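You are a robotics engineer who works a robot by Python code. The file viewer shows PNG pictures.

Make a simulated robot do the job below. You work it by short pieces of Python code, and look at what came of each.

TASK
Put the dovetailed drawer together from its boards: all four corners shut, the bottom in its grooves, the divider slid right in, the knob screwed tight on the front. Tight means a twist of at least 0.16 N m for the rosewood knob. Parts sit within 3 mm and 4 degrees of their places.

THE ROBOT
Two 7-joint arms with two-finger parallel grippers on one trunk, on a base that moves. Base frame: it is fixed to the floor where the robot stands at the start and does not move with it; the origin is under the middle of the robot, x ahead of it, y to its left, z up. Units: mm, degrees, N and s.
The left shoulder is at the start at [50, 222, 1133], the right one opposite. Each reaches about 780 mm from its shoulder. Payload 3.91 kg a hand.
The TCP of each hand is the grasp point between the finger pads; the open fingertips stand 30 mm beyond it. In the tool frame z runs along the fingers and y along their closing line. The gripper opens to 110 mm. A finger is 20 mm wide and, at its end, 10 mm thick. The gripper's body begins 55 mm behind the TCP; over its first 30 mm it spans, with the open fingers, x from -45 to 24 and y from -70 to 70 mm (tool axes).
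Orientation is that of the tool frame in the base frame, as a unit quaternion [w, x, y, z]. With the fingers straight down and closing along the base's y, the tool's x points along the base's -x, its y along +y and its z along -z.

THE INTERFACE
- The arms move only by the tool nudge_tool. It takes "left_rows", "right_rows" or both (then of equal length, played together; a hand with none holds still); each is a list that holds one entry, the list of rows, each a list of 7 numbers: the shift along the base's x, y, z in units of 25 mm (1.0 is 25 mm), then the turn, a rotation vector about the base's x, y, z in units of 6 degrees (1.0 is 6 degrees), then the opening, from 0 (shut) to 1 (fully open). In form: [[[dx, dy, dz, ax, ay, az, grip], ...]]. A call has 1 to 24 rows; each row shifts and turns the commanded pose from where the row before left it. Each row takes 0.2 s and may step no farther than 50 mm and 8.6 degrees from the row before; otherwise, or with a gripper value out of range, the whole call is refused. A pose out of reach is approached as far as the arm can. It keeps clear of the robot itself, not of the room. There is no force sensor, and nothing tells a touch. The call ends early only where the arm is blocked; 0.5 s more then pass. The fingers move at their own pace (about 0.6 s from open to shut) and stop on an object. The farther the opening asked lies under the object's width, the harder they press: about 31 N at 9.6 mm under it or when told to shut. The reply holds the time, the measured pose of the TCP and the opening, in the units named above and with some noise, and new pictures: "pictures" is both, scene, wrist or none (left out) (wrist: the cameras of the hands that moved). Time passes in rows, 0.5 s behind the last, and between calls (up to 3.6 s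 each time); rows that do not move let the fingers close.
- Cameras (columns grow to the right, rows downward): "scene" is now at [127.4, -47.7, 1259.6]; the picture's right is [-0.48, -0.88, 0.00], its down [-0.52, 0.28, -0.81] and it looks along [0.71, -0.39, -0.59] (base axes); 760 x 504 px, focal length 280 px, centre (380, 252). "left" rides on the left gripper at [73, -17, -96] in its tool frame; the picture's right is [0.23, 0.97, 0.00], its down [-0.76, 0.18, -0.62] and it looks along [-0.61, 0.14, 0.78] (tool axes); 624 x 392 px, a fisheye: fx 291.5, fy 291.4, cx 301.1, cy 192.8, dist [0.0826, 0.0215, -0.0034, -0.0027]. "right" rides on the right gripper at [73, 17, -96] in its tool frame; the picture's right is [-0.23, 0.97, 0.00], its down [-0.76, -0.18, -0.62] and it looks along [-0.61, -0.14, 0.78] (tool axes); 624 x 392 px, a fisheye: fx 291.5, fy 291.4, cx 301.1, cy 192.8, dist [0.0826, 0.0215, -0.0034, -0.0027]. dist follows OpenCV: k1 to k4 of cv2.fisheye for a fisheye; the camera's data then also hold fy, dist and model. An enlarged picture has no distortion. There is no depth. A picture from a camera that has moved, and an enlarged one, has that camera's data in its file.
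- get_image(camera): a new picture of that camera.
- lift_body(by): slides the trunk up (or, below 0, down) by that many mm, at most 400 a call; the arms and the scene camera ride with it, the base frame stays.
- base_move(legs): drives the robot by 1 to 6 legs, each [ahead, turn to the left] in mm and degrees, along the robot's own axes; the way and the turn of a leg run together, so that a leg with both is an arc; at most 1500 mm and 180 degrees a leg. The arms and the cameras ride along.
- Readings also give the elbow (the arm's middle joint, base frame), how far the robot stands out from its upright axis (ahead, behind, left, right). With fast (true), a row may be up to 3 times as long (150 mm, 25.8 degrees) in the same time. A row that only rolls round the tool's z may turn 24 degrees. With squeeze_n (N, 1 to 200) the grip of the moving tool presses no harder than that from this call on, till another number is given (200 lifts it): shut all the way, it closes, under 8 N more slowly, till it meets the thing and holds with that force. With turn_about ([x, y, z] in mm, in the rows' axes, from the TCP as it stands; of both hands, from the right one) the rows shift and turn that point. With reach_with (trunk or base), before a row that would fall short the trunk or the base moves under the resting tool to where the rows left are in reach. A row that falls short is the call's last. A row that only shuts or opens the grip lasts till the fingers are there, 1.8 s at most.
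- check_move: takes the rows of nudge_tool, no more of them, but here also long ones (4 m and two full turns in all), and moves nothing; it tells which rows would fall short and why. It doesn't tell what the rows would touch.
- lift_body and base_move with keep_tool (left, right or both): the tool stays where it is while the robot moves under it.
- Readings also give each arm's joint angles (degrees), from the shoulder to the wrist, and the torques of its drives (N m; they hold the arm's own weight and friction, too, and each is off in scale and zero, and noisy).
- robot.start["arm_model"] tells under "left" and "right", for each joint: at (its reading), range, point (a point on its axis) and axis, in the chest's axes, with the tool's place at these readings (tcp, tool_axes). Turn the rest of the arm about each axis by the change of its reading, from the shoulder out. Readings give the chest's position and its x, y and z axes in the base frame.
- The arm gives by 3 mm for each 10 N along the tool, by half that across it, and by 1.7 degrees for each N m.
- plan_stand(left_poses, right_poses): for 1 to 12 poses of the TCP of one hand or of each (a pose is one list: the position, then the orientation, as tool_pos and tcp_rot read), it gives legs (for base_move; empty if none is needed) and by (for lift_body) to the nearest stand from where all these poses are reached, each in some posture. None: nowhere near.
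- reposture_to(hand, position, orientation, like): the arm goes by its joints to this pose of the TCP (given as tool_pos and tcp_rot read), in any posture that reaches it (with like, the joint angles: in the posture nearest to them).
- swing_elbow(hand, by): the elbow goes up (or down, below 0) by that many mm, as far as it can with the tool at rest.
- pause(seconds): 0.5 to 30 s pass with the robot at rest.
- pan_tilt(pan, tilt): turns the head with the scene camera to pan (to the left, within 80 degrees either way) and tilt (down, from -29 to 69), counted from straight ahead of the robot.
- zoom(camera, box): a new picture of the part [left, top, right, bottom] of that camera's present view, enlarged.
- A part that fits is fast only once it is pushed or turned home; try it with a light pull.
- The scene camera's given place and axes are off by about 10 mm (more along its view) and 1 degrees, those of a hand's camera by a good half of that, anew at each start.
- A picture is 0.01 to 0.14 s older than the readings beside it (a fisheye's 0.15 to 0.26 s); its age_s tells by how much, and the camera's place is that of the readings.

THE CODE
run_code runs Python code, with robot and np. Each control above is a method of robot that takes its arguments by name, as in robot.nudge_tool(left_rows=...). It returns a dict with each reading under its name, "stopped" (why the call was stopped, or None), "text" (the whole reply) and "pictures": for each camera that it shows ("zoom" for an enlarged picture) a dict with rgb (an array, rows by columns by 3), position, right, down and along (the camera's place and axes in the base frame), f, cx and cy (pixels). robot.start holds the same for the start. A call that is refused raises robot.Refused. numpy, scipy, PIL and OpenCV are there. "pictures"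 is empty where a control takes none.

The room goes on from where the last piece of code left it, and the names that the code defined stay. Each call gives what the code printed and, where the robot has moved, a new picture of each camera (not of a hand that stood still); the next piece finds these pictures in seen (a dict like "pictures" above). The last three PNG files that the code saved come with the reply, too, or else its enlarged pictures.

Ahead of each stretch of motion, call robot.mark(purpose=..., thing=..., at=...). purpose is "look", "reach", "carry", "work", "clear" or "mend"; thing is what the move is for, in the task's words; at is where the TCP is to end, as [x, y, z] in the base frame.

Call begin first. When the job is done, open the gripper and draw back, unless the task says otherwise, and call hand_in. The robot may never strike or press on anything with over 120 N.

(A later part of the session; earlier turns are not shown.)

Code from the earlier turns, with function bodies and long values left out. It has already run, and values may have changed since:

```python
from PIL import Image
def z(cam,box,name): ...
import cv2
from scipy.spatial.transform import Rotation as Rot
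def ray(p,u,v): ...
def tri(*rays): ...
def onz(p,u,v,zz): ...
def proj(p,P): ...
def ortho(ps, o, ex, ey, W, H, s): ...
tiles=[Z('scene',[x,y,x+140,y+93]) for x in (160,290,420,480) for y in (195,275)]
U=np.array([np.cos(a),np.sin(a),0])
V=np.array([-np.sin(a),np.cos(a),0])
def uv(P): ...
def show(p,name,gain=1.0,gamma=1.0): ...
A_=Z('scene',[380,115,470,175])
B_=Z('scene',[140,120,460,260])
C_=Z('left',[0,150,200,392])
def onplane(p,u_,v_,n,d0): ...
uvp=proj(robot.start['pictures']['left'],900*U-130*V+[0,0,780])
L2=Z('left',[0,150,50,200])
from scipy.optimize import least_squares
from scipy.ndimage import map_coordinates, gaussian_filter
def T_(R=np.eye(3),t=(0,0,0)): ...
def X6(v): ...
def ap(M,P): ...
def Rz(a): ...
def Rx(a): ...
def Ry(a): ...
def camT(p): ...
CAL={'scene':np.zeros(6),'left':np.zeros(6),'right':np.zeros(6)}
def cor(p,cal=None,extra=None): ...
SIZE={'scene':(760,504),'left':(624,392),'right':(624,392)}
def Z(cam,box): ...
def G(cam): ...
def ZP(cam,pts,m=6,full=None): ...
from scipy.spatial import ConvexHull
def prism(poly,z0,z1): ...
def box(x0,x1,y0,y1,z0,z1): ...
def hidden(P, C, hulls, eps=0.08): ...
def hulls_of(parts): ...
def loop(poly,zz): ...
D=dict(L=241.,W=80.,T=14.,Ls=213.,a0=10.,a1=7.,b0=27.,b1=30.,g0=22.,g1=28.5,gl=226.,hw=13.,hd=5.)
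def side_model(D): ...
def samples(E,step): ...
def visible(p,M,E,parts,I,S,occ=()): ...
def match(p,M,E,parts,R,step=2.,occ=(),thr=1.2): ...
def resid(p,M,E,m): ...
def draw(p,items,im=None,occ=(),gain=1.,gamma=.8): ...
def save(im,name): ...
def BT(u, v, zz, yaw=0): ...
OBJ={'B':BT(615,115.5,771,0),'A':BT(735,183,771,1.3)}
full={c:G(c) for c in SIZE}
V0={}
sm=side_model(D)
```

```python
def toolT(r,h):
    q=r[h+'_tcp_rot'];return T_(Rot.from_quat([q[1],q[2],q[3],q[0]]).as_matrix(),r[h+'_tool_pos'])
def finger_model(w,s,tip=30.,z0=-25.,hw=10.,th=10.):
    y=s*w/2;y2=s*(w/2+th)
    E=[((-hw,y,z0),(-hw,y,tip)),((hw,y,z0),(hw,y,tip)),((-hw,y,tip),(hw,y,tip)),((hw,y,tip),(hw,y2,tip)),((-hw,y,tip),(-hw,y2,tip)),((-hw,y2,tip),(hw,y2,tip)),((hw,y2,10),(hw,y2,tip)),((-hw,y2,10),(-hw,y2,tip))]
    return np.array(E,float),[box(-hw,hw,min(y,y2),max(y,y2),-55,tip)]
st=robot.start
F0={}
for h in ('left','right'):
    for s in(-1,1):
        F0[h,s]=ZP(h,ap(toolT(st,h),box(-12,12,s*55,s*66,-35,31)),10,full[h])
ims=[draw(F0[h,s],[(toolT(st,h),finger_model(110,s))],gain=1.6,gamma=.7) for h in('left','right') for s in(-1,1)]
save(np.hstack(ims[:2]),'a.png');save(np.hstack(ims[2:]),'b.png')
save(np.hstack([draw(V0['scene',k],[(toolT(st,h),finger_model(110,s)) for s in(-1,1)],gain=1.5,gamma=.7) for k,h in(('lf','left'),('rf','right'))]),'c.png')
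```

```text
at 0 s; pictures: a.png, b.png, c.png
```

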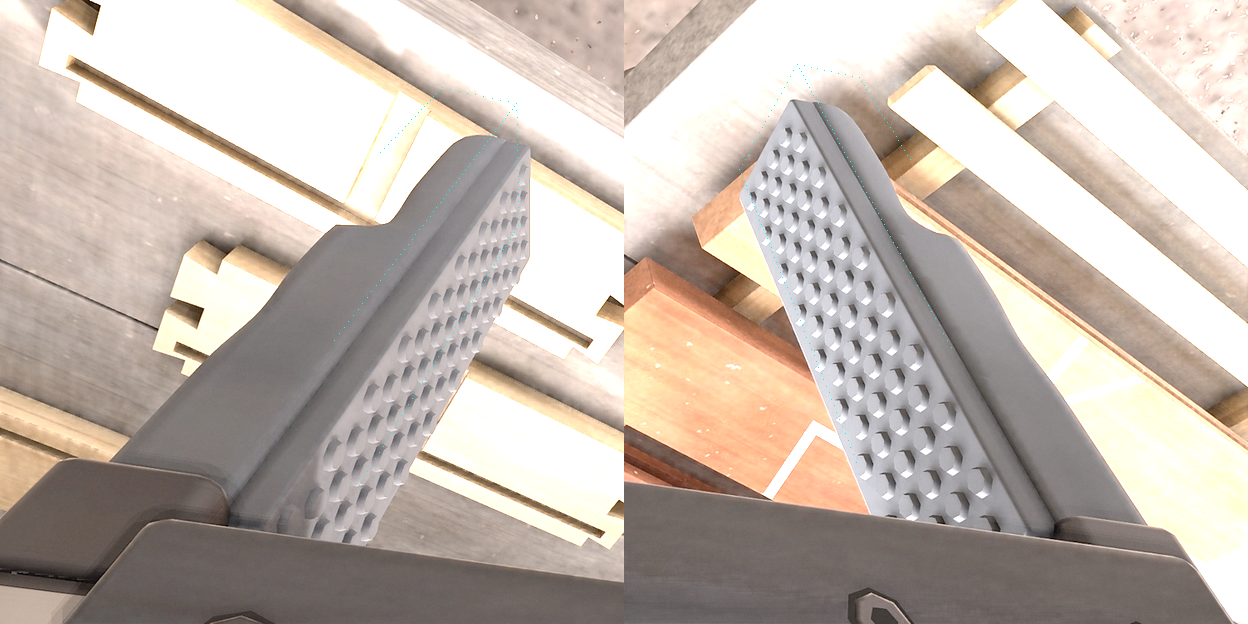

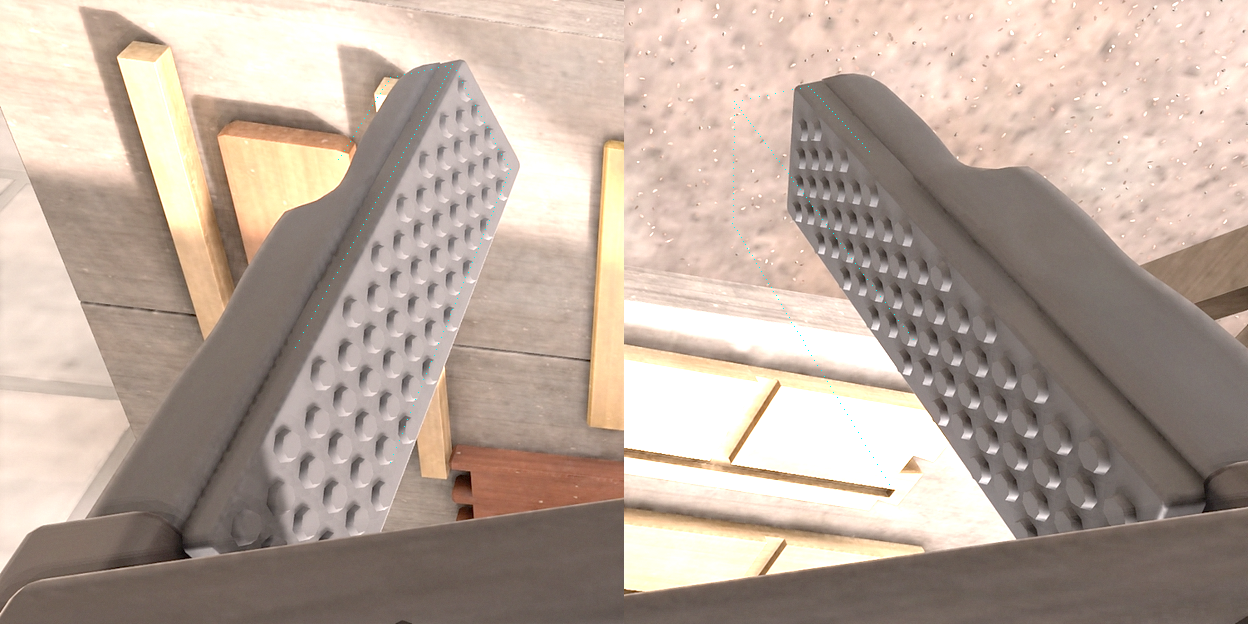

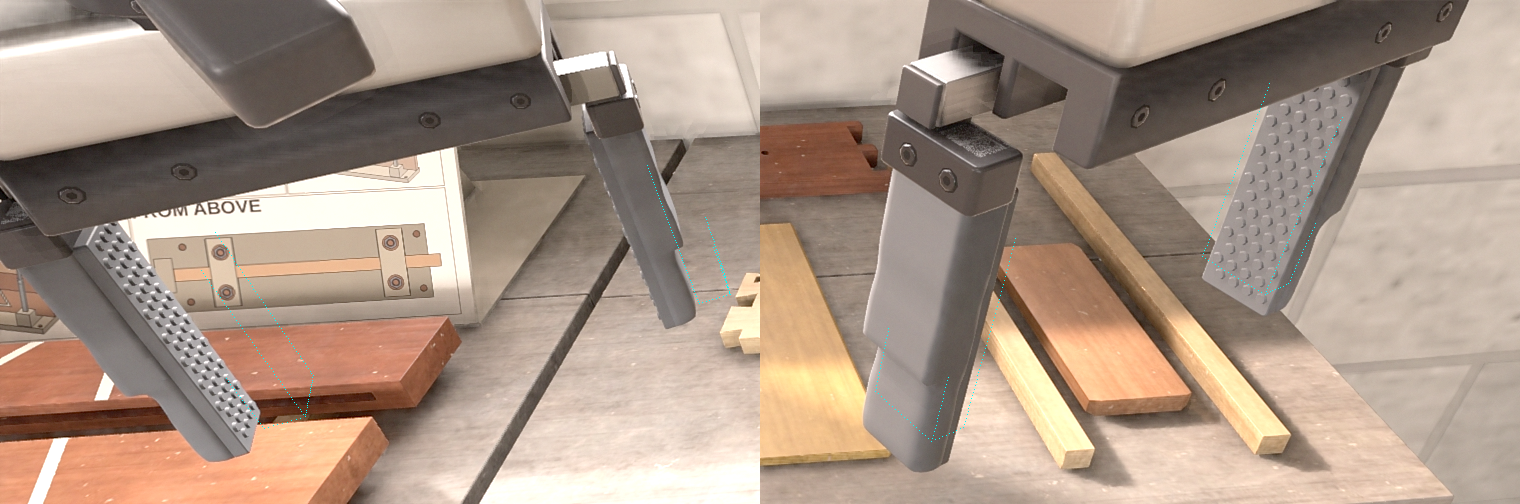

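```python
SC={}
cs={'left':[(118,270),(210,288),(423,310),(486,311)],'right':[(110,320),(183,320),(438,290),(538,266)]}
rows=[]
for h in cs:
    row=[]
    for i,(x,y) in enumerate(cs[h]):
        p=Z(h,[x-25,y-25,x+25,y+25]);SC[h,i]=p
        im=(255*np.clip(1.8*(p['rgb']/255.)**.7,0,1)).astype(np.uint8)
        row.append(im[162:462,162:462])
    rows.append(np.hstack(row))
save(np.vstack(rows),'a.png')
```

```text
at 0 s; pictures: a.png
```

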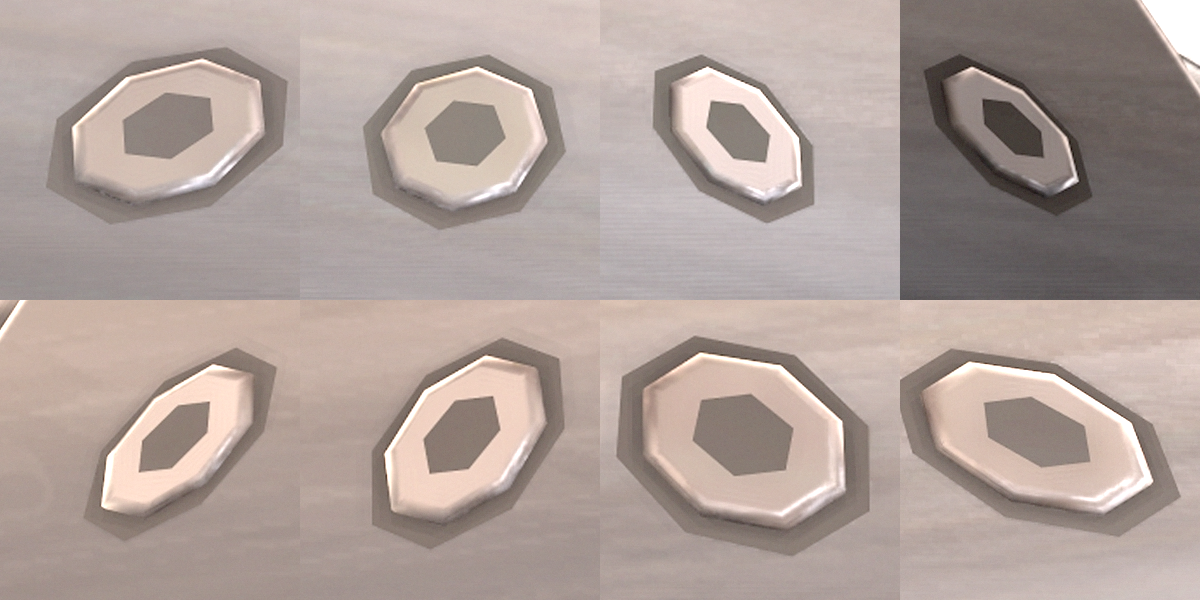

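```python
np.set_printoptions(precision=2,suppress=True,linewidth=170)
for h in('left','right'):
    print(np.array2string(np.linalg.inv(toolT(st,h))@camT(full[h]),precision=4))
def fitpose(views,M,model,Rs=(14,8,4,3),occ=(),dof=None,step=2.,prior=None,verbose=False):
    # views: corrected pictures; M perturbed in own frame
    E,parts=model;dof=list(range(6)) if dof is None else dof
    for R in Rs:
        ms=[match(p,M,E,parts,R,step,occ) for p in views]
        def f(x):
            v=np.zeros(6);v[dof]=x
            r=[resid(p,M@X6(v),E,m) for p,m in zip(views,ms) if len(m['I'])]
            return np.concatenate(r+[x*0.02])
        s=least_squares(f,np.zeros(len(dof)),loss='cauchy',f_scale=max(.7,R/5))
        v=np.zeros(6);v[dof]=s.x;M=M@X6(v)
    r=s.fun
    if verbose: print('n',len(r),'med',np.median(np.abs(r)).round(2),'in',np.mean(np.abs(r)<1).round(2))
    return M,ms
PAR={};PRI={}
def addp(k,v,sig,mean=None):
    PAR[k]=np.atleast_1d(np.array(v,float));PRI[k]=(np.atleast_1d(np.array(v if mean is None else mean,float)).copy(),np.broadcast_to(np.array(sig,float),PAR[k].shape).copy())
addp('scene',np.zeros(6),[8,8,12,1,1,1]);addp('left',np.zeros(6),[4,4,6,.6,.6,.6]);addp('right',np.zeros(6),[4,4,6,.6,.6,.6])
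addp('screw',[24,-60,30,52],[3,5,10,10]);addp('pad',[10,30,0.3],[.5,.3,.5]);addp('zt',[771],20)
DK=list(D);addp('D',[D[k] for k in DK],10)
addp('A',[735,183,1.3],100);addp('B',[615,115.5,0],100)
MOUNT={'left':np.linalg.inv(toolT(st,'left'))@camT(full['left']),'right':np.linalg.inv(toolT(st,'right'))@camT(full['right'])}
OBS=[]
def shot(key,sp=.3,sa=.07):
    if key not in PAR: addp(key,np.zeros(6),[sp]*3+[sa]*3)
    return key
def noisyT(P,key,M): # reading M corrected by the shot's noise (about own origin, own axes)
    return M@X6(P[key])
def camP(P,p,key):
    M=camT(p)
    if p['cam']=='scene': M=M@X6(P[key])
    else: M=M@np.linalg.inv(MOUNT[p['cam']])@X6(P[key])@MOUNT[p['cam']]
    M=M@X6(P[p['cam']]);q=dict(p);q['position']=M[:3,3];q['right']=M[:3,0];q['down']=M[:3,1];q['along']=M[:3,2];return q
def handT(P,p,key): return camT(p)@np.linalg.inv(MOUNT[p['cam']])@X6(P[key])
def gp(P,name,w=110.):
    if name[0]=='s':
        x,zz,a_,b_=P['screw'];return np.array([x,[-b_,-a_,a_,b_][name[1]],zz])
    hw,tip,o=P['pad'];return np.array([name[1]*hw,name[2]*(w/2+o),tip])
def add_gp(p,key,hp,hkey,name,uv_,sig,w=110.):
    OBS.append(dict(tag=('gp',key,hkey,name),keys=[p['cam'],key,hkey,'screw','pad'],f=lambda P:(proj(camP(P,p,key),ap(handT(P,hp,hkey),gp(P,name,w)))-np.array(uv_))/sig))
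for c in SIZE: shot('0'+c)
for h,L_ in dict(left=[(168,126),(164,132),(138,131),(112,128)],right=[(175,137),(161,135),(143,134),(136,132)]).items():
    for i,q in enumerate(L_): add_gp(SC[h,i],'0'+h,full[h],'0'+h,('s',i),np.array(q)+162,1.5)
for h,s,sx,q in [('left',-1,1,(531,147)),('left',-1,-1,(529,258)),('left',1,1,(168,100)),('left',1,-1,(117,199)),('right',-1,1,(463,60)),('right',-1,-1,(521,165)),('right',1,1,(170,87)),('right',1,-1,(164,212))]:
    add_gp(F0[h,s],'0'+h,full[h],'0'+h,('p',sx,s),q,2.5)
for h,k,name,q in [('left','lf',('p',1,1),(251,455)),('left','lf',('p',-1,1),(261,413)),('right','rf',('p',-1,-1),(442,277)),('right','rf',('p',1,-1),(506,316)),
    ('left','lf',('s',3),(70,195)),('left','lf',('s',2),(184,172)),('left','lf',('s',1),(429,120)),('left','lf',('s',0),(520,101)),
    ('right','rf',('s',3),(383,117)),('right','rf',('s',2),(457,89)),('right','rf',('s',1),(624,32)),('right','rf',('s',0),(685,11))]:
    add_gp(V0['scene',k],'0scene',full[h],'0'+h,name,q,1.5 if name[0]=='s' else 2.5)
def solve(obs=None,free=None,verbose=True):
    obs=OBS if obs is None else obs
    keys=[k for k in PAR if any(k in o['keys'] for o in obs) and (free is None or k in free)]
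    sl={};n=0
    for k in keys: sl[k]=slice(n,n+len(PAR[k]));n+=len(PAR[k])
    P=dict(PAR)
    for it in range(12):
        H=np.zeros((n,n));g=np.zeros(n);cost=0
        for o in obs:
            r=o['f'](P);ks=[k for k in dict.fromkeys(o['keys']) if k in sl]
            if not len(r) or not ks: continue
            w=1/(1+(r/o.get('c',3.))**2)*o.get('w',1.)
            idx=[];J=[]
            for k in ks:
                for i in range(len(P[k])):
                    Q=dict(P);Q[k]=P[k].copy();Q[k][i]+=1e-3;J.append((o['f'](Q)-r)/1e-3);idx.append(sl[k].start+i)
            J=np.array(J).T;H[np.ix_(idx,idx)]+=J.T@(J*w[:,None]);g[idx]+=J.T@(w*r);cost+=(w*r*r).sum()
        for k in keys:
            m,s=PRI[k];i=np.arange(n)[sl[k]];H[i,i]+=1/s**2;g[i]+=(P[k]-m)/s**2
        dx=-np.linalg.solve(H,g)
        for k in keys: P[k]=P[k]+dx[sl[k]]
        if np.abs(dx).max()<.02: break
    PAR.update(P);sd=np.sqrt(np.diag(np.linalg.inv(H)))
    for c in CAL: CAL[c]=PAR[c]
    global SD;SD={k:sd[sl[k]] for k in keys}
    if verbose:
        print('it',it,'cost',round(cost,1))
        for k in keys:
            if verbose is True or k in verbose: print(k,PAR[k],'+-',SD[k])
solve()
for o in OBS: print(o['tag'],o['f'](PAR))
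```

```text
[[  0.2285  -0.7613  -0.6068  73.8   ]
 [  0.9735   0.1781   0.1433 -16.    ]
 [ -0.001   -0.6235   0.7818 -95.6   ]
 [  0.       0.       0.       1.    ]]
[[ -0.2255  -0.7628  -0.606   73.7427]
 [  0.9742  -0.1757  -0.1414  16.9524]
 [  0.0014  -0.6223   0.7828 -95.7476]
 [  0.       0.       0.       1.    ]]
it 3 cost 7.9
scene [ 6.78 -6.2  10.95  0.13 -0.04  0.41] +- [1.04 1.49 0.78 0.27 0.15 0.1 ]
left [-1.67 -1.47 -4.44  1.2   0.35  0.42] +- [0.21 0.72 0.69 0.28 0.1  0.06]
right [-5.46 -0.46  6.86 -0.32  0.32  0.08] +- [0.18 0.68 0.67 0.28 0.08 0.05]
screw [ 23.19 -63.72  25.16  45.82] +- [0.54 0.61 0.09 0.16]
pad [ 9.68 30.    0.61] +- [0.14 0.3  0.27]
0scene [ 0.01 -0.01  0.01  0.   -0.    0.  ] +- [0.3  0.3  0.3  0.07 0.07 0.07]
0left [-0.01 -0.01 -0.06  0.02  0.01  0.  ] +- [0.3  0.3  0.3  0.07 0.07 0.07]
0right [ 0.02  0.02  0.06  0.01  0.   -0.01] +- [0.3  0.3  0.3  0.07 0.07 0.07]
('gp', '0left', '0left', ('s', 0)) [ 0.21 -0.45]
('gp', '0left', '0left', ('s', 1)) [-0.19  0.47]
('gp', '0left', '0left', ('s', 2)) [-0.1   0.24]
('gp', '0left', '0left', ('s', 3)) [ 0.16 -0.12]
('gp', '0right', '0right', ('s', 0)) [-0.05 -0.1 ]
('gp', '0right', '0right', ('s', 1)) [ 0.04 -0.01]
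('gp', '0right', '0right', ('s', 2)) [-0.02  0.24]
('gp', '0right', '0right', ('s', 3)) [ 0.   -0.19]
('gp', '0left', '0left', ('p', 1, -1)) [-0.4  -0.25]
('gp', '0left', '0left', ('p', -1, -1)) [0.48 0.27]
('gp', '0left', '0left', ('p', 1, 1)) [-0.18 -0.43]
('gp', '0left', '0left', ('p', -1, 1)) [-0.77 -0.85]
('gp', '0right', '0right', ('p', 1, -1)) [ 0.26 -0.11]
('gp', '0right', '0right', ('p', -1, -1)) [-0.03  0.55]
('gp', '0right', '0right', ('p', 1, 1)) [ 0.25 -0.08]
('gp', '0right', '0right', ('p', -1, 1)) [-0.31 -0.13]
('gp', '0scene', '0left', ('p', 1, 1)) [-0.82 -0.42]
('gp', '0scene', '0left', ('p', -1, 1)) [-0.64 -0.53]
('gp', '0scene', '0right', ('p', -1, -1)) [0.19 0.05]
('gp', '0scene', '0right', ('p', 1, -1)) [-0.3  -0.37]
('gp', '0scene', '0left', ('s', 3)) [0.68 0.52]
('gp', '0scene', '0left', ('s', 2)) [-0.47  0.06]
('gp', '0scene', '0left', ('s', 1)) [0.22 0.12]
('gp', '0scene', '0left', ('s', 0)) [ 0.28 -0.03]
('gp', '0scene', '0right', ('s', 3)) [-0.85 -0.66]
('gp', '0scene', '0right', ('s', 2)) [0.83 0.37]
('gp', '0scene', '0right', ('s', 1)) [0.12 0.13]
('gp', '0scene', '0right', ('s', 0)) [0.02 0.11]
at 0 s; pictures: none, as the robot has not moved
```

```python
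for h,s in(('left',-1),('right',1)):
    a=np.radians(13)*s;t=np.radians(38.5)
    rad=np.array([np.cos(a),np.sin(a),0]);rt=np.array([-np.sin(a),np.cos(a),0]);al=-np.sin(t)*rad+[0,0,np.cos(t)]
    MOUNT[h]=T_(np.stack([rt,np.cross(al,rt),al],1),75*rad+[0,0,-95.8])
def Dof(P): return dict(zip(DK,P['D']))
def flat(P,k): return BT(P[k][0],P[k][1],P['zt'][0],P[k][2])
def grip_hulls(M,w):
    ps=[box(-47,26,-64,64,-110,-54)]
    for s in(-1,1):
        ps+=[box(-11,11,*sorted([s*(w/2-.3),s*(w/2+11)]),0,31),box(-11,11,*sorted([s*(w/2-.3),s*(w/2+14)]),-40,8),box(-13,13,*sorted([s*(w/2-1),s*(w/2+17)]),-70,-34)]
    return hulls_of([ap(M,p) for p in ps])
def add_edge(tag,p,key,posef,modelf,keys,Rs=(10,6,3),occ=(),wsum=40.,refit=True,step=2.):
    global OBS
    OBS=[o for o in OBS if o['tag']!=tag]
    q=camP(PAR,p,key);M=posef(PAR);E,parts=modelf(PAR)
    if refit: M,_=fitpose([q],M,(E,parts),Rs,occ,step=step)
    m=match(q,M,E,parts,3,step,occ)
    if len(m['I'])<8: print('few',tag);return
    OBS.append(dict(tag=tag,keys=[p['cam'],key]+keys,c=1.5,w=min(1.,wsum/len(m['I']))*2,f=lambda P:resid(camP(P,p,key),posef(P),modelf(P)[0],m),p=p,key=key,posef=posef,modelf=modelf,m=m,occ=occ))
_c={}
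def smodel(P):
    k=P['D'].tobytes()
    if k not in _c: _c[k]=side_model(Dof(P))
    return _c[k]
solve(verbose=False)
def report():
    for o in OBS:
        if 'm' in o:
            r=o['f'](PAR)/o['m']['w'];print(o['tag'],len(r),'med',np.median(abs(r)).round(2),'in',np.mean(abs(r)<1.2).round(2))
def drawobs(tag,**kw):
    o=[o for o in OBS if o['tag']==tag][0]
    return draw(camP(PAR,o['p'],o['key']),[(o['posef'](PAR),o['modelf'](PAR))],**kw)
ims=[draw(cor(V0[c,'B']),[(flat(PAR,'B'),smodel(PAR))]) for c in SIZE]
save(ims[0],'a.png');save(np.hstack(ims[1:]),'b.png')
```

```text
at 0 s; pictures: a.png, b.png
```

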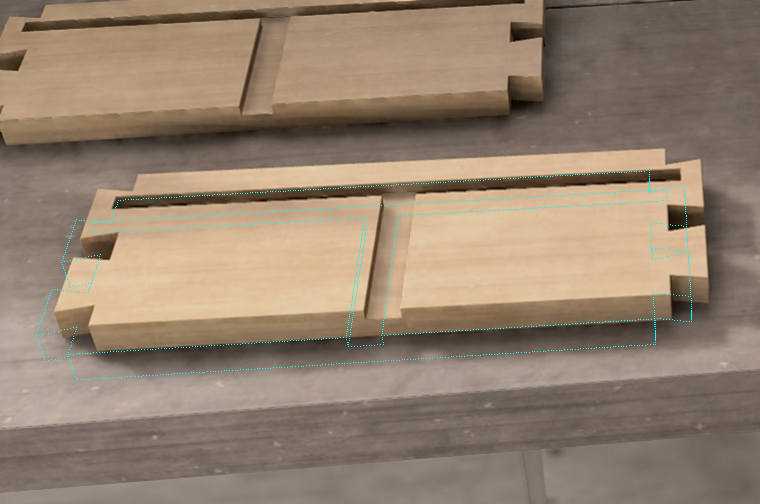

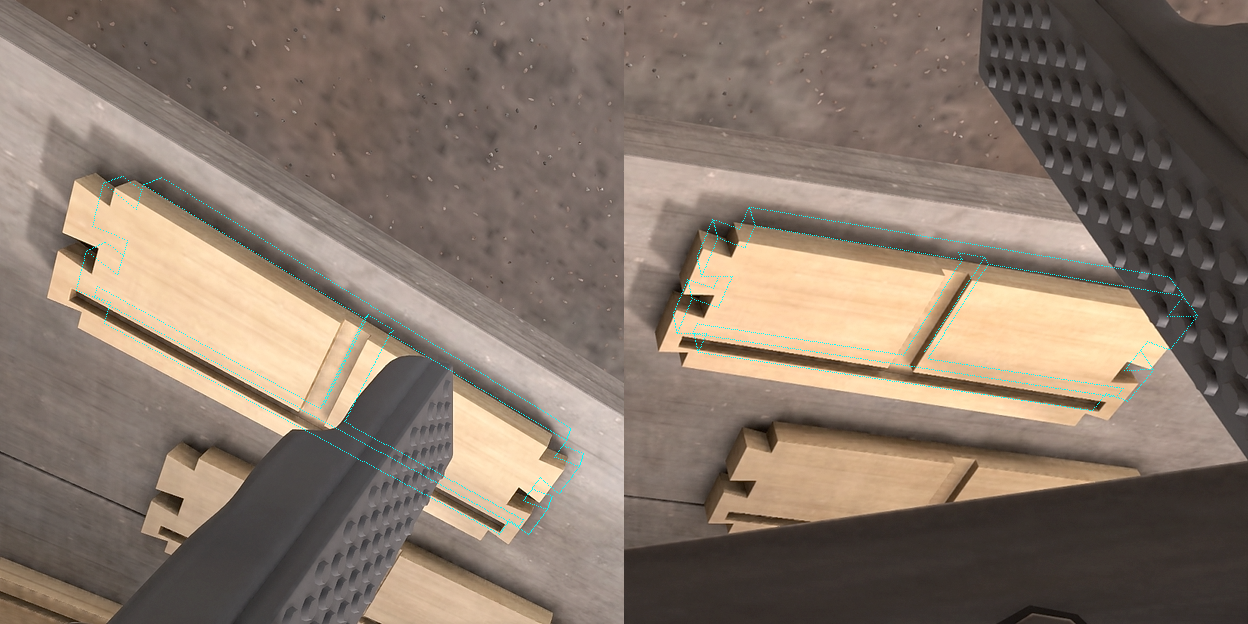

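```python
def seed(tag,p,key,posef,keys,pairs,sig=3.):
    X=np.array([a for a,b in pairs],float);q=np.array([b for a,b in pairs],float)
    OBS.append(dict(tag=('seed',tag),keys=[p['cam'],key]+keys,c=1e3,f=lambda P:((proj(camP(P,p,key),ap(posef(P),X))-q)/sig).ravel()))
def unseed():
    global OBS;OBS=[o for o in OBS if o['tag'][0]!='seed']
fB=lambda P:flat(P,'B');fA=lambda P:flat(P,'A')
seed(1,V0['scene','B'],'0scene',fB,['B','zt'],[((106.5,-40,14),(669,294)),((106.5,40,14),(665,149)),((-106.5,-40,14),(89,325))])
seed(2,V0['left','B'],'0left',fB,['B','zt'],[((106.5,-40,14),(115,189)),((106.5,40,14),(78,328))])
seed(3,V0['right','B'],'0right',fB,['B','zt'],[((106.5,-40,14),(114,241)),((106.5,40,14),(58,367))])
seed(4,V0['scene','B'],'0scene',fA,['A','zt'],[((106.5,-40,14),(508,91)),((-6.5,-40,14),(240,107))])
solve(verbose=['A','B','zt']);unseed()
GH={h:grip_hulls(toolT(st,h),110) for h in('left','right')}
for it in range(3):
    for k,f in(('A',fA),('B',fB)):
        for c in SIZE:
            if (c,k)==('right','A'): continue
            add_edge(('0',c,k),V0[c,k],'0'+c,f,smodel,[k,'zt','D'],occ=GH['left']+GH['right'])
    solve(verbose=False)
solve();report();print(Dof(PAR))
save(np.hstack([drawobs(('0','scene','B')),drawobs(('0','scene','A'))]),'a.png')
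save(np.hstack([drawobs(('0','left','B')),drawobs(('0','right','B'))]),'b.png')
```

```text
it 2 cost 10.3
zt [776.55] +- [1.8]
A [742.35 174.63   0.61] +- [2.93 1.51 1.4 ]
B [622.42 108.62  -0.52] +- [1.77 0.72 0.4 ]
it 0 cost 75.3
scene [ 7.45 -5.37  9.21  0.18 -0.13  0.34] +- [0.65 0.67 0.74 0.1  0.1  0.08]
left [-0.45 -2.37 -5.15  0.96  0.42  0.29] +- [0.14 0.33 0.65 0.1  0.07 0.04]
right [-5.74 -1.33  5.95 -0.47  0.32  0.05] +- [0.12 0.31 0.64 0.09 0.05 0.04]
screw [ 23.64 -64.03  25.2   45.89] +- [0.36 0.58 0.09 0.16]
pad [ 9.72 30.    0.79] +- [0.14 0.3  0.26]
zt [779.7] +- [1.09]
D [240.36  79.94  13.76 211.79   7.27   5.08  26.36  30.92  20.54  27.49 223.69  13.23   5.1 ] +- [0.5  0.24 0.14 0.45 0.21 0.19 0.35 0.32 0.14 0.15 0.57 0.17 0.25]
A [740.57 174.42   0.74] +- [1.16 0.66 0.08]
B [620.4  108.23  -0.4 ] +- [0.88 0.48 0.07]
0scene [ 0.01 -0.01  0.01  0.   -0.    0.  ] +- [0.3  0.3  0.3  0.07 0.07 0.07]
0left [-0.06 -0.05 -0.    0.04  0.    0.03] +- [0.28 0.29 0.26 0.05 0.06 0.06]
0right [ 0.06  0.06  0.01 -0.02 -0.   -0.06] +- [0.28 0.29 0.26 0.05 0.06 0.06]
('0', 'scene', 'A') 420 med 0.24 in 0.9
('0', 'left', 'A') 256 med 0.13 in 0.92
('0', 'scene', 'B') 407 med 0.19 in 0.95
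('0', 'left', 'B') 353 med 0.13 in 0.92
('0', 'right', 'B') 397 med 0.09 in 0.9
{'L': np.float64(240.35822000539284), 'W': np.float64(79.93990595731763), 'T': np.float64(13.763743908208948), 'Ls': np.float64(211.7932697837829), 'a0': np.float64(7.265236769515462), 'a1': np.float64(5.077479213069553), 'b0': np.float64(26.359510812350774), 'b1': np.float64(30.92334733885282), 'g0': np.float64(20.5399519316692), 'g1': np.float64(27.493967913943372), 'gl': np.float64(223.69085328346353), 'hw': np.float64(13.233793525675674), 'hd': np.float64(5.099408724561938)}
at 0 s; pictures: a.png, b.png
```

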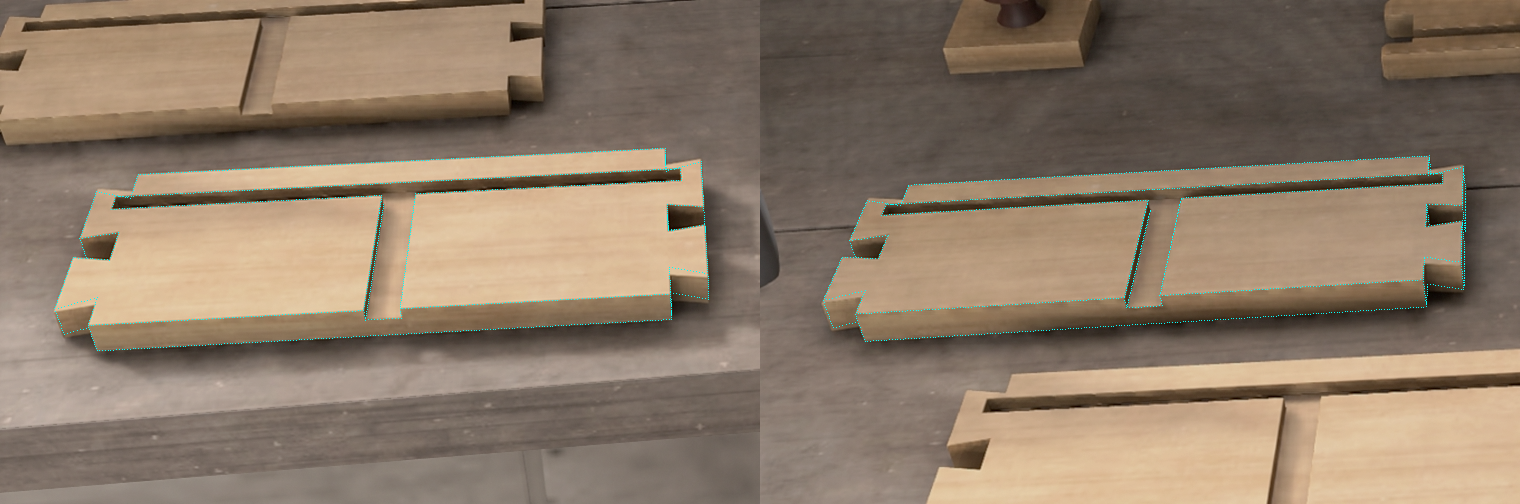

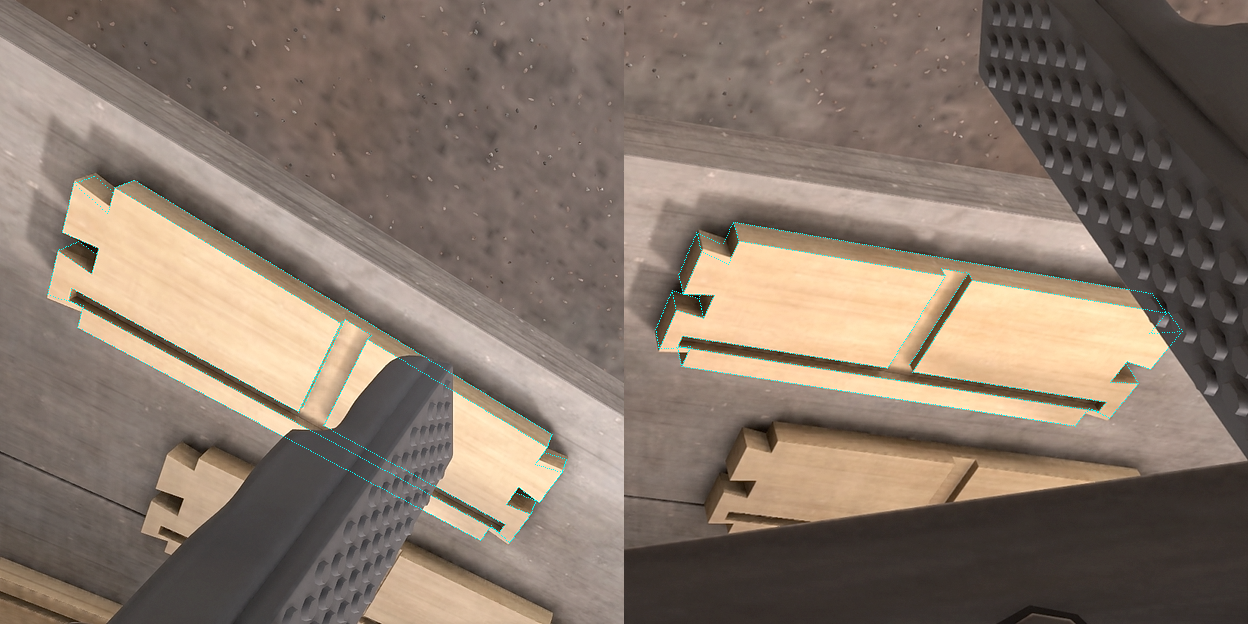

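```python
def orthoM(ps,M,x0,x1,y0,y1,zz,s,grid=10,gain=1.,gamma=.8):
    im=ortho(ps,ap(M,[x0,y1,zz]),M[:3,0],-M[:3,1],x1-x0,y1-y0,s)
    im=(255*np.clip(gain*(im/255.)**gamma,0,1)).astype(np.uint8)
    for x in np.arange(np.ceil(x0/grid)*grid,x1,grid):
        c=int(round((x-x0)*s));cv2.line(im,(c,0),(c,8),(0,255,255),1);cv2.putText(im,'%d'%x,(c-10,20),0,.35,(0,255,255),1)
    for y in np.arange(np.ceil(y0/grid)*grid,y1,grid):
        r=int(round((y1-y)*s));cv2.line(im,(0,r),(8,r),(0,255,255),1);cv2.putText(im,'%d'%y,(10,r+4),0,.35,(0,255,255),1)
    return im
Le=Z('left',[70,65,140,135]);Re=Z('right',[340,180,395,235])
save(np.hstack([orthoM([camP(PAR,p,k)],fB(PAR),85,130,-45,45,13.9,8) for p,k in((Le,'0left'),(Re,'0right'))]),'a.png')
for t in tiles: t['cam']='scene'
S0=full['scene']
M0=BT(0,0,0)
save(orthoM([cor(t) for t in [S0]+tiles],M0,-420,520,500,1010,780,1.4,50),'b.png')
```

```text
at 0 s; pictures: a.png, b.png
```

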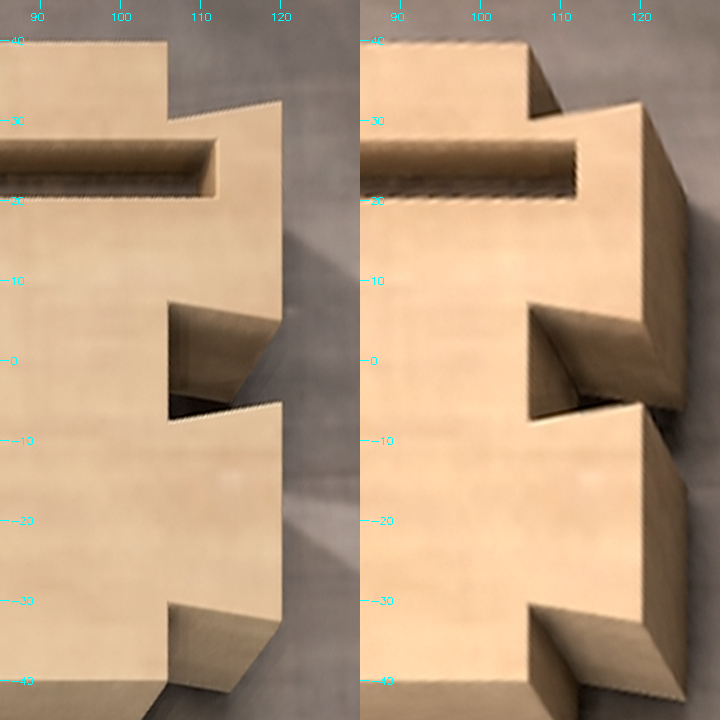

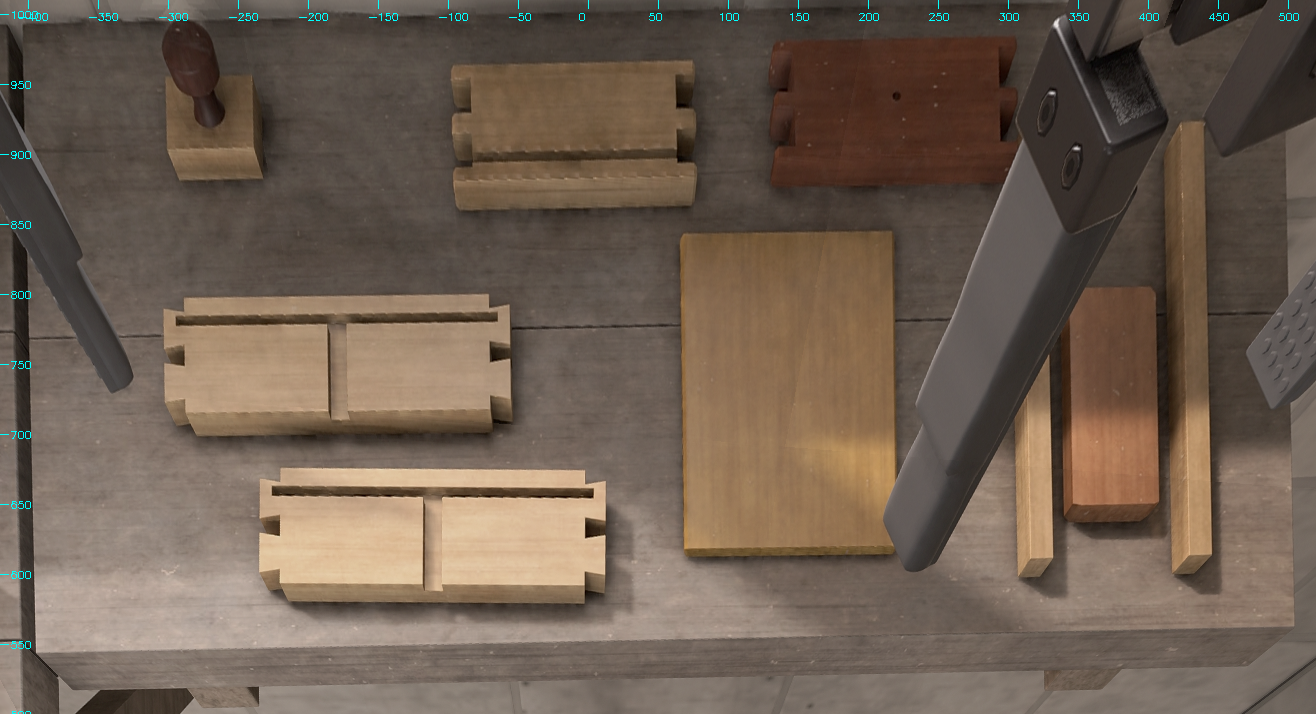

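```python
for k,v in dict(a0=7.4,a1=5.2,b0=30.2,b1=32.5).items(): PAR['D'][DK.index(k)]=v
PRI['D']=(PAR['D'].copy(),np.full(len(DK),1.))
addp('E',[168,140,2.],[5,5,.7])
def end_model(P,groove=True):
    d=Dof(P);L,Ls,c=P['E'][0]/2,P['E'][1]/2,P['E'][2];W,T=40.,14.
    a0,a1,b0,b1=7.2,5.0,30.4,32.7
    E=[];parts=[box(-Ls,Ls,-W,W,0,T)]
    for sy in(-1,1):
        for zz in(0,T): E.append(((-L+c,sy*W,zz),(L-c,sy*W,zz)))
    for sx in(-1,1):
        for (yi0,yi1,yo0,yo1) in((-W,-b0,-W,-b1),(-a0,a0,-a1,a1),(b0,W,b1,W)):
            sec=[(yo0,0),(yo1,0),(yi1,T),(yi0,T)];ins=[(yo0+c,c),(yo1-c,c),(yi1-c,T-c),(yi0+c,T-c)]
            for i in range(4):
                y,zz=sec[i];y2,z2=sec[(i+1)%4]
                if abs(y)<W: E.append(((sx*Ls,y,zz),(sx*(L-c),y,zz)))
                E.append(((sx*L,*ins[i]),(sx*L,*ins[(i+1)%4])))
            parts.append(np.array([(sx*x,y,zz) for x in(Ls-.5,L-c) for y,zz in sec]+[(sx*L,y,zz) for y,zz in ins]))
        for sy in(-1,1):
            E+=[((sx*Ls,sy*a1,0),(sx*Ls,sy*b1,0)),((sx*Ls,sy*a0,T),(sx*Ls,sy*(d['g0'] if sy>0 else b0),T))]
    for g in(d['g0'],d['g1']): E.append(((-Ls,g,T),(Ls,g,T)))
    return np.array(E,float),parts
_ce={}
def emodel(P):
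    k=P['E'].tobytes()+P['D'].tobytes()
    if k not in _ce: _ce[k]=end_model(P)
    return _ce[k]
def slab(lx,ly,t,cx=0.,cy=0.):
    # plain outline with the corners left out
    x,y=lx/2,ly/2;E=[]
    for zz in(0,t):
        for s in(-1,1): E+=[((-x+5,s*(y-cy),zz),(x-5,s*(y-cy),zz)),((s*(x-cx),-y+5,zz),(s*(x-cx),y-5,zz))]
    return np.array(E,float),[box(-x+cx,x-cx,-y+cy,y-cy,0,t)]
addp('back',[912,8,180.7],100);addp('front',[926,-212,180.5],100)
FLIP=T_(Ry(180),(0,0,14))
fK=lambda P:flat(P,'back');fF=lambda P:flat(P,'front')@FLIP
for it in range(3):
    for k,f in(('A',fA),('B',fB)):
        for c in SIZE:
            if (c,k)==('right','A'): continue
            add_edge(('0',c,k),V0[c,k],'0'+c,f,smodel,[k,'zt','D'],occ=GH['left']+GH['right'],Rs=(4,3))
    add_edge(('0','scene','back'),V0['scene','back'],'0scene',fK,emodel,['back','zt','E'],occ=GH['right'],Rs=(16,10,6,3))
    add_edge(('0','scene','front'),V0['scene','front'],'0scene',fF,emodel,['front','zt','E'],occ=GH['right'],Rs=(16,10,6,3))
    solve(verbose=False)
solve(verbose=['zt','D','E','back','front','A','B']);report()
save(np.hstack([drawobs(('0','scene','back'),gain=1.3),drawobs(('0','scene','front'),gain=1.5)]),'a.png')
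save(draw(camP(PAR,L2,'0left'),[(fF(PAR),emodel(PAR)),(fK(PAR),emodel(PAR))],gain=1.2),'b.png')
```

```text
it 0 cost 118.6
zt [779.44] +- [0.95]
D [240.36  79.9   13.87 211.88   7.29   5.05  30.21  32.63  20.54  27.49 223.73  13.25   5.11] +- [0.35 0.18 0.13 0.32 0.21 0.18 0.2  0.18 0.13 0.14 0.43 0.17 0.25]
A [740.65 174.55   0.74] +- [0.78 0.56 0.08]
B [620.48 108.3   -0.41] +- [0.63 0.42 0.07]
E [169.96 142.2    1.48] +- [0.29 0.25 0.27]
back [914.38  10.51 181.59] +- [0.97 0.65 0.14]
front [ 919.32 -213.9   181.21] +- [1.07 0.7  0.1 ]
('0', 'scene', 'A') 432 med 0.2 in 0.93
('0', 'left', 'A') 257 med 0.11 in 0.98
('0', 'scene', 'B') 413 med 0.13 in 1.0
('0', 'left', 'B') 356 med 0.11 in 0.97
('0', 'right', 'B') 399 med 0.09 in 0.95
('0', 'scene', 'back') 207 med 1.43 in 0.45
('0', 'scene', 'front') 216 med 0.36 in 0.93
at 0 s; pictures: a.png, b.png
```

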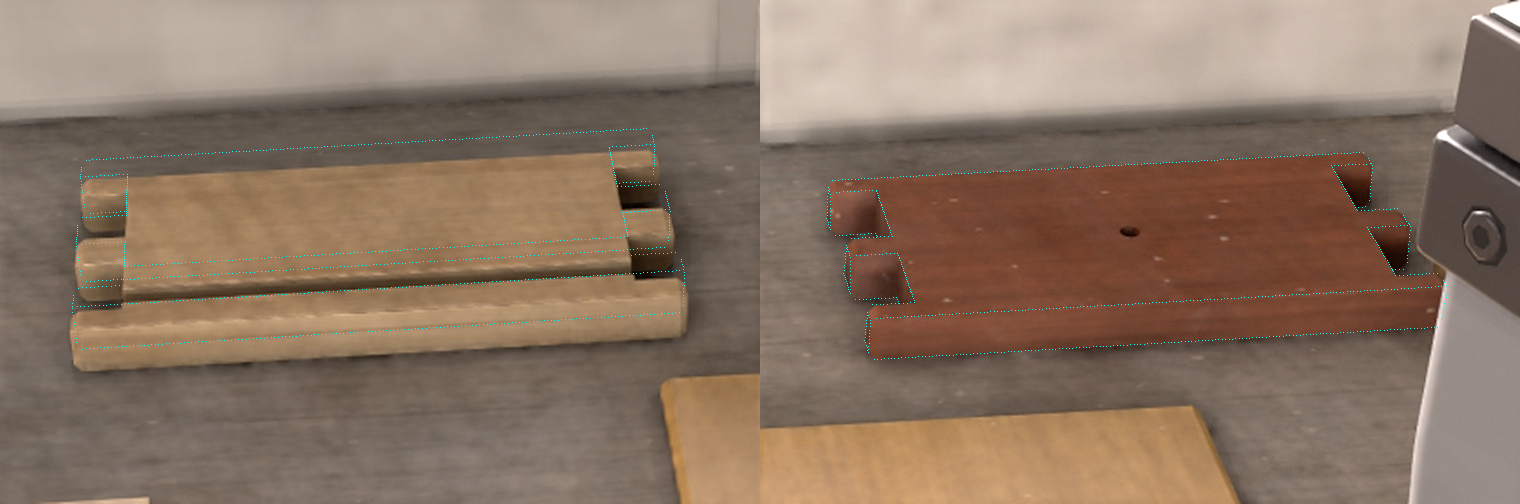

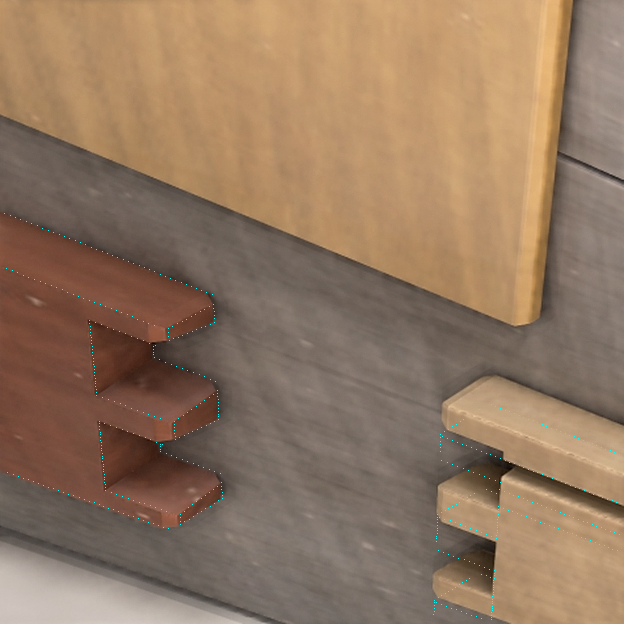

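```python
PAR['back'][:]=[903,10.5,181]
OBS=[o for o in OBS if o['tag']!=('0','scene','back')]
for it in range(3):
    add_edge(('0','scene','back'),V0['scene','back'],'0scene',fK,emodel,['back','zt','E'],occ=GH['right'],Rs=(6,4,3))
    for k,f in(('back',fK),('front',fF)): add_edge(('0','left',k),L2,'0left',f,emodel,[k,'zt','E'],Rs=(4,3),refit=it==0)
    solve(verbose=False)
solve(verbose=['zt','E','back','front']);report()
c0=lambda p:camP(PAR,p,'0'+p['cam'])
save(np.hstack([orthoM([c0(V0['scene','panel'])],M0,50,240,590,860,785,3,10),orthoM([c0(V0['right','panel'])],M0,50,240,590,860,785,3,10),orthoM([c0(V0['scene','div'])],M0,290,460,590,860,792,3,10)]),'a.png')
Kz=Z('scene',[255,215,305,248]);k_=c0(Kz)
for q in[(191,353),(496,337),(537,208),(245,223),(368,279)]: print([uv(onz(k_,*q,zz)) for zz in(796,798,800)])
for q in[(206,411),(509,396)]: print(uv(onz(k_,*q,779.5)))
```

```text
it 0 cost 143.7
zt [778.85] +- [0.9]
E [169.62 141.95   1.38] +- [0.2  0.17 0.06]
back [901.06  10.49 181.2 ] +- [0.72 0.6  0.08]
front [ 918.31 -213.52  181.25] +- [0.83 0.64 0.08]
('0', 'scene', 'A') 432 med 0.21 in 0.93
('0', 'left', 'A') 257 med 0.12 in 0.98
('0', 'scene', 'B') 413 med 0.15 in 1.0
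('0', 'left', 'B') 356 med 0.12 in 0.97
('0', 'right', 'B') 399 med 0.09 in 0.95
('0', 'scene', 'front') 216 med 0.44 in 0.94
('0', 'scene', 'back') 269 med 0.48 in 0.82
('0', 'left', 'back') 86 med 0.47 in 0.86
('0', 'left', 'front') 120 med 0.41 in 0.92
[array([876.29, 290.51, 796.  ]), array([873.13, 289.25, 798.  ]), array([869.98, 288.  , 800.  ])]
[array([877.22, 231.08, 796.  ]), array([874.06, 230.08, 798.  ]), array([870.9 , 229.09, 800.  ])]
[array([926.68, 232.03, 796.  ]), array([923.3 , 231.03, 798.  ]), array([919.93, 230.04, 800.  ])]
[array([925.64, 291.62, 796.  ]), array([922.27, 290.36, 798.  ]), array([918.9 , 289.11, 800.  ])]
[array([901.36, 261.32, 796.  ]), array([898.1 , 260.19, 798.  ]), array([894.83, 259.07, 800.  ])]
[880.3  292.46 779.5 ]
[880.81 232.43 779.5 ]
at 0 s; pictures: a.png
```

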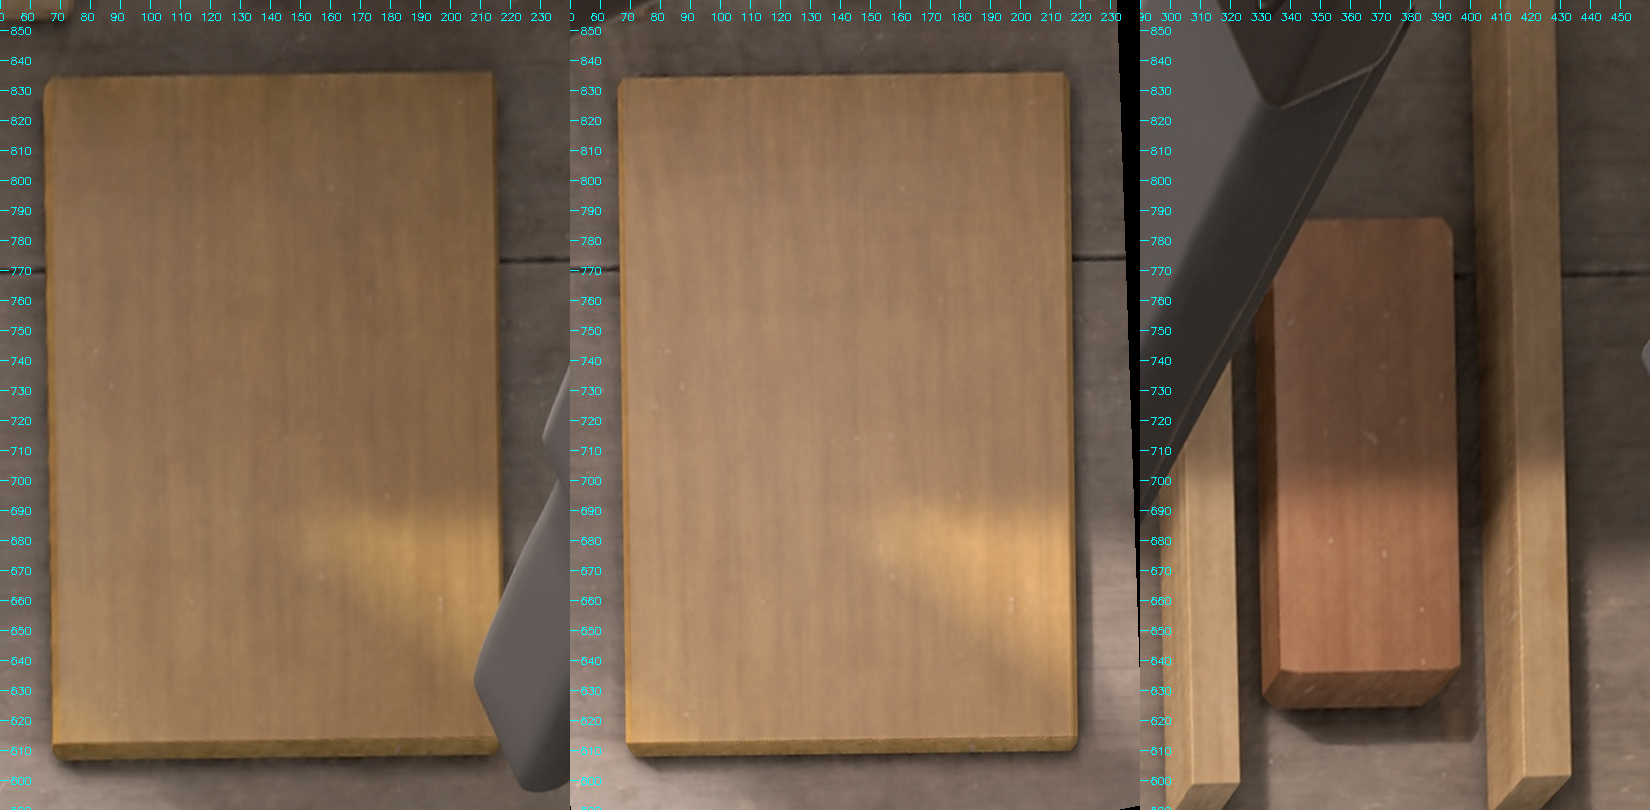

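```python
def boxmodel(*bs):
    E=[];parts=[]
    for b in bs:
        x0,x1,y0,y1,z0,z1=b;poly=[(x0,y0),(x1,y0),(x1,y1),(x0,y1)]
        E+=loop(poly,z0)+loop(poly,z1)+[((x,y,z0),(x,y,z1)) for x,y in poly];parts.append(box(*b))
    return np.array(E,float),parts
def cyl(r,z0,z1,n=24):
    poly=[(r*np.cos(a),r*np.sin(a)) for a in np.linspace(0,2*np.pi,n,endpoint=False)]
    return np.array(loop(poly,z0)+loop(poly,z1),float),[prism(poly,z0,z1)]
ims=[]
for h,b in(('right',[440,0,760,310]),('left',[0,0,280,320])):
    p=c0(Z('scene',b));M=handT(PAR,full[h],'0'+h)
    it=[(M,boxmodel((-24,24,-55,55,-72,-55),(-26,26,-58,58,-100,-72))),(M,cyl(42,-135,-105),(255,0,0)),(M@MOUNT[h],boxmodel((-21,21,-21,21,-25,0)),(0,255,0))]
    ims.append(draw(p,it,gain=1.4,gamma=.7))
ims=[cv2.resize(i,None,fx=1.3,fy=1.3,interpolation=cv2.INTER_CUBIC) for i in ims]
save(ims[0],'a.png');save(ims[1],'b.png')
```

```text
at 0 s; pictures: a.png, b.png
```

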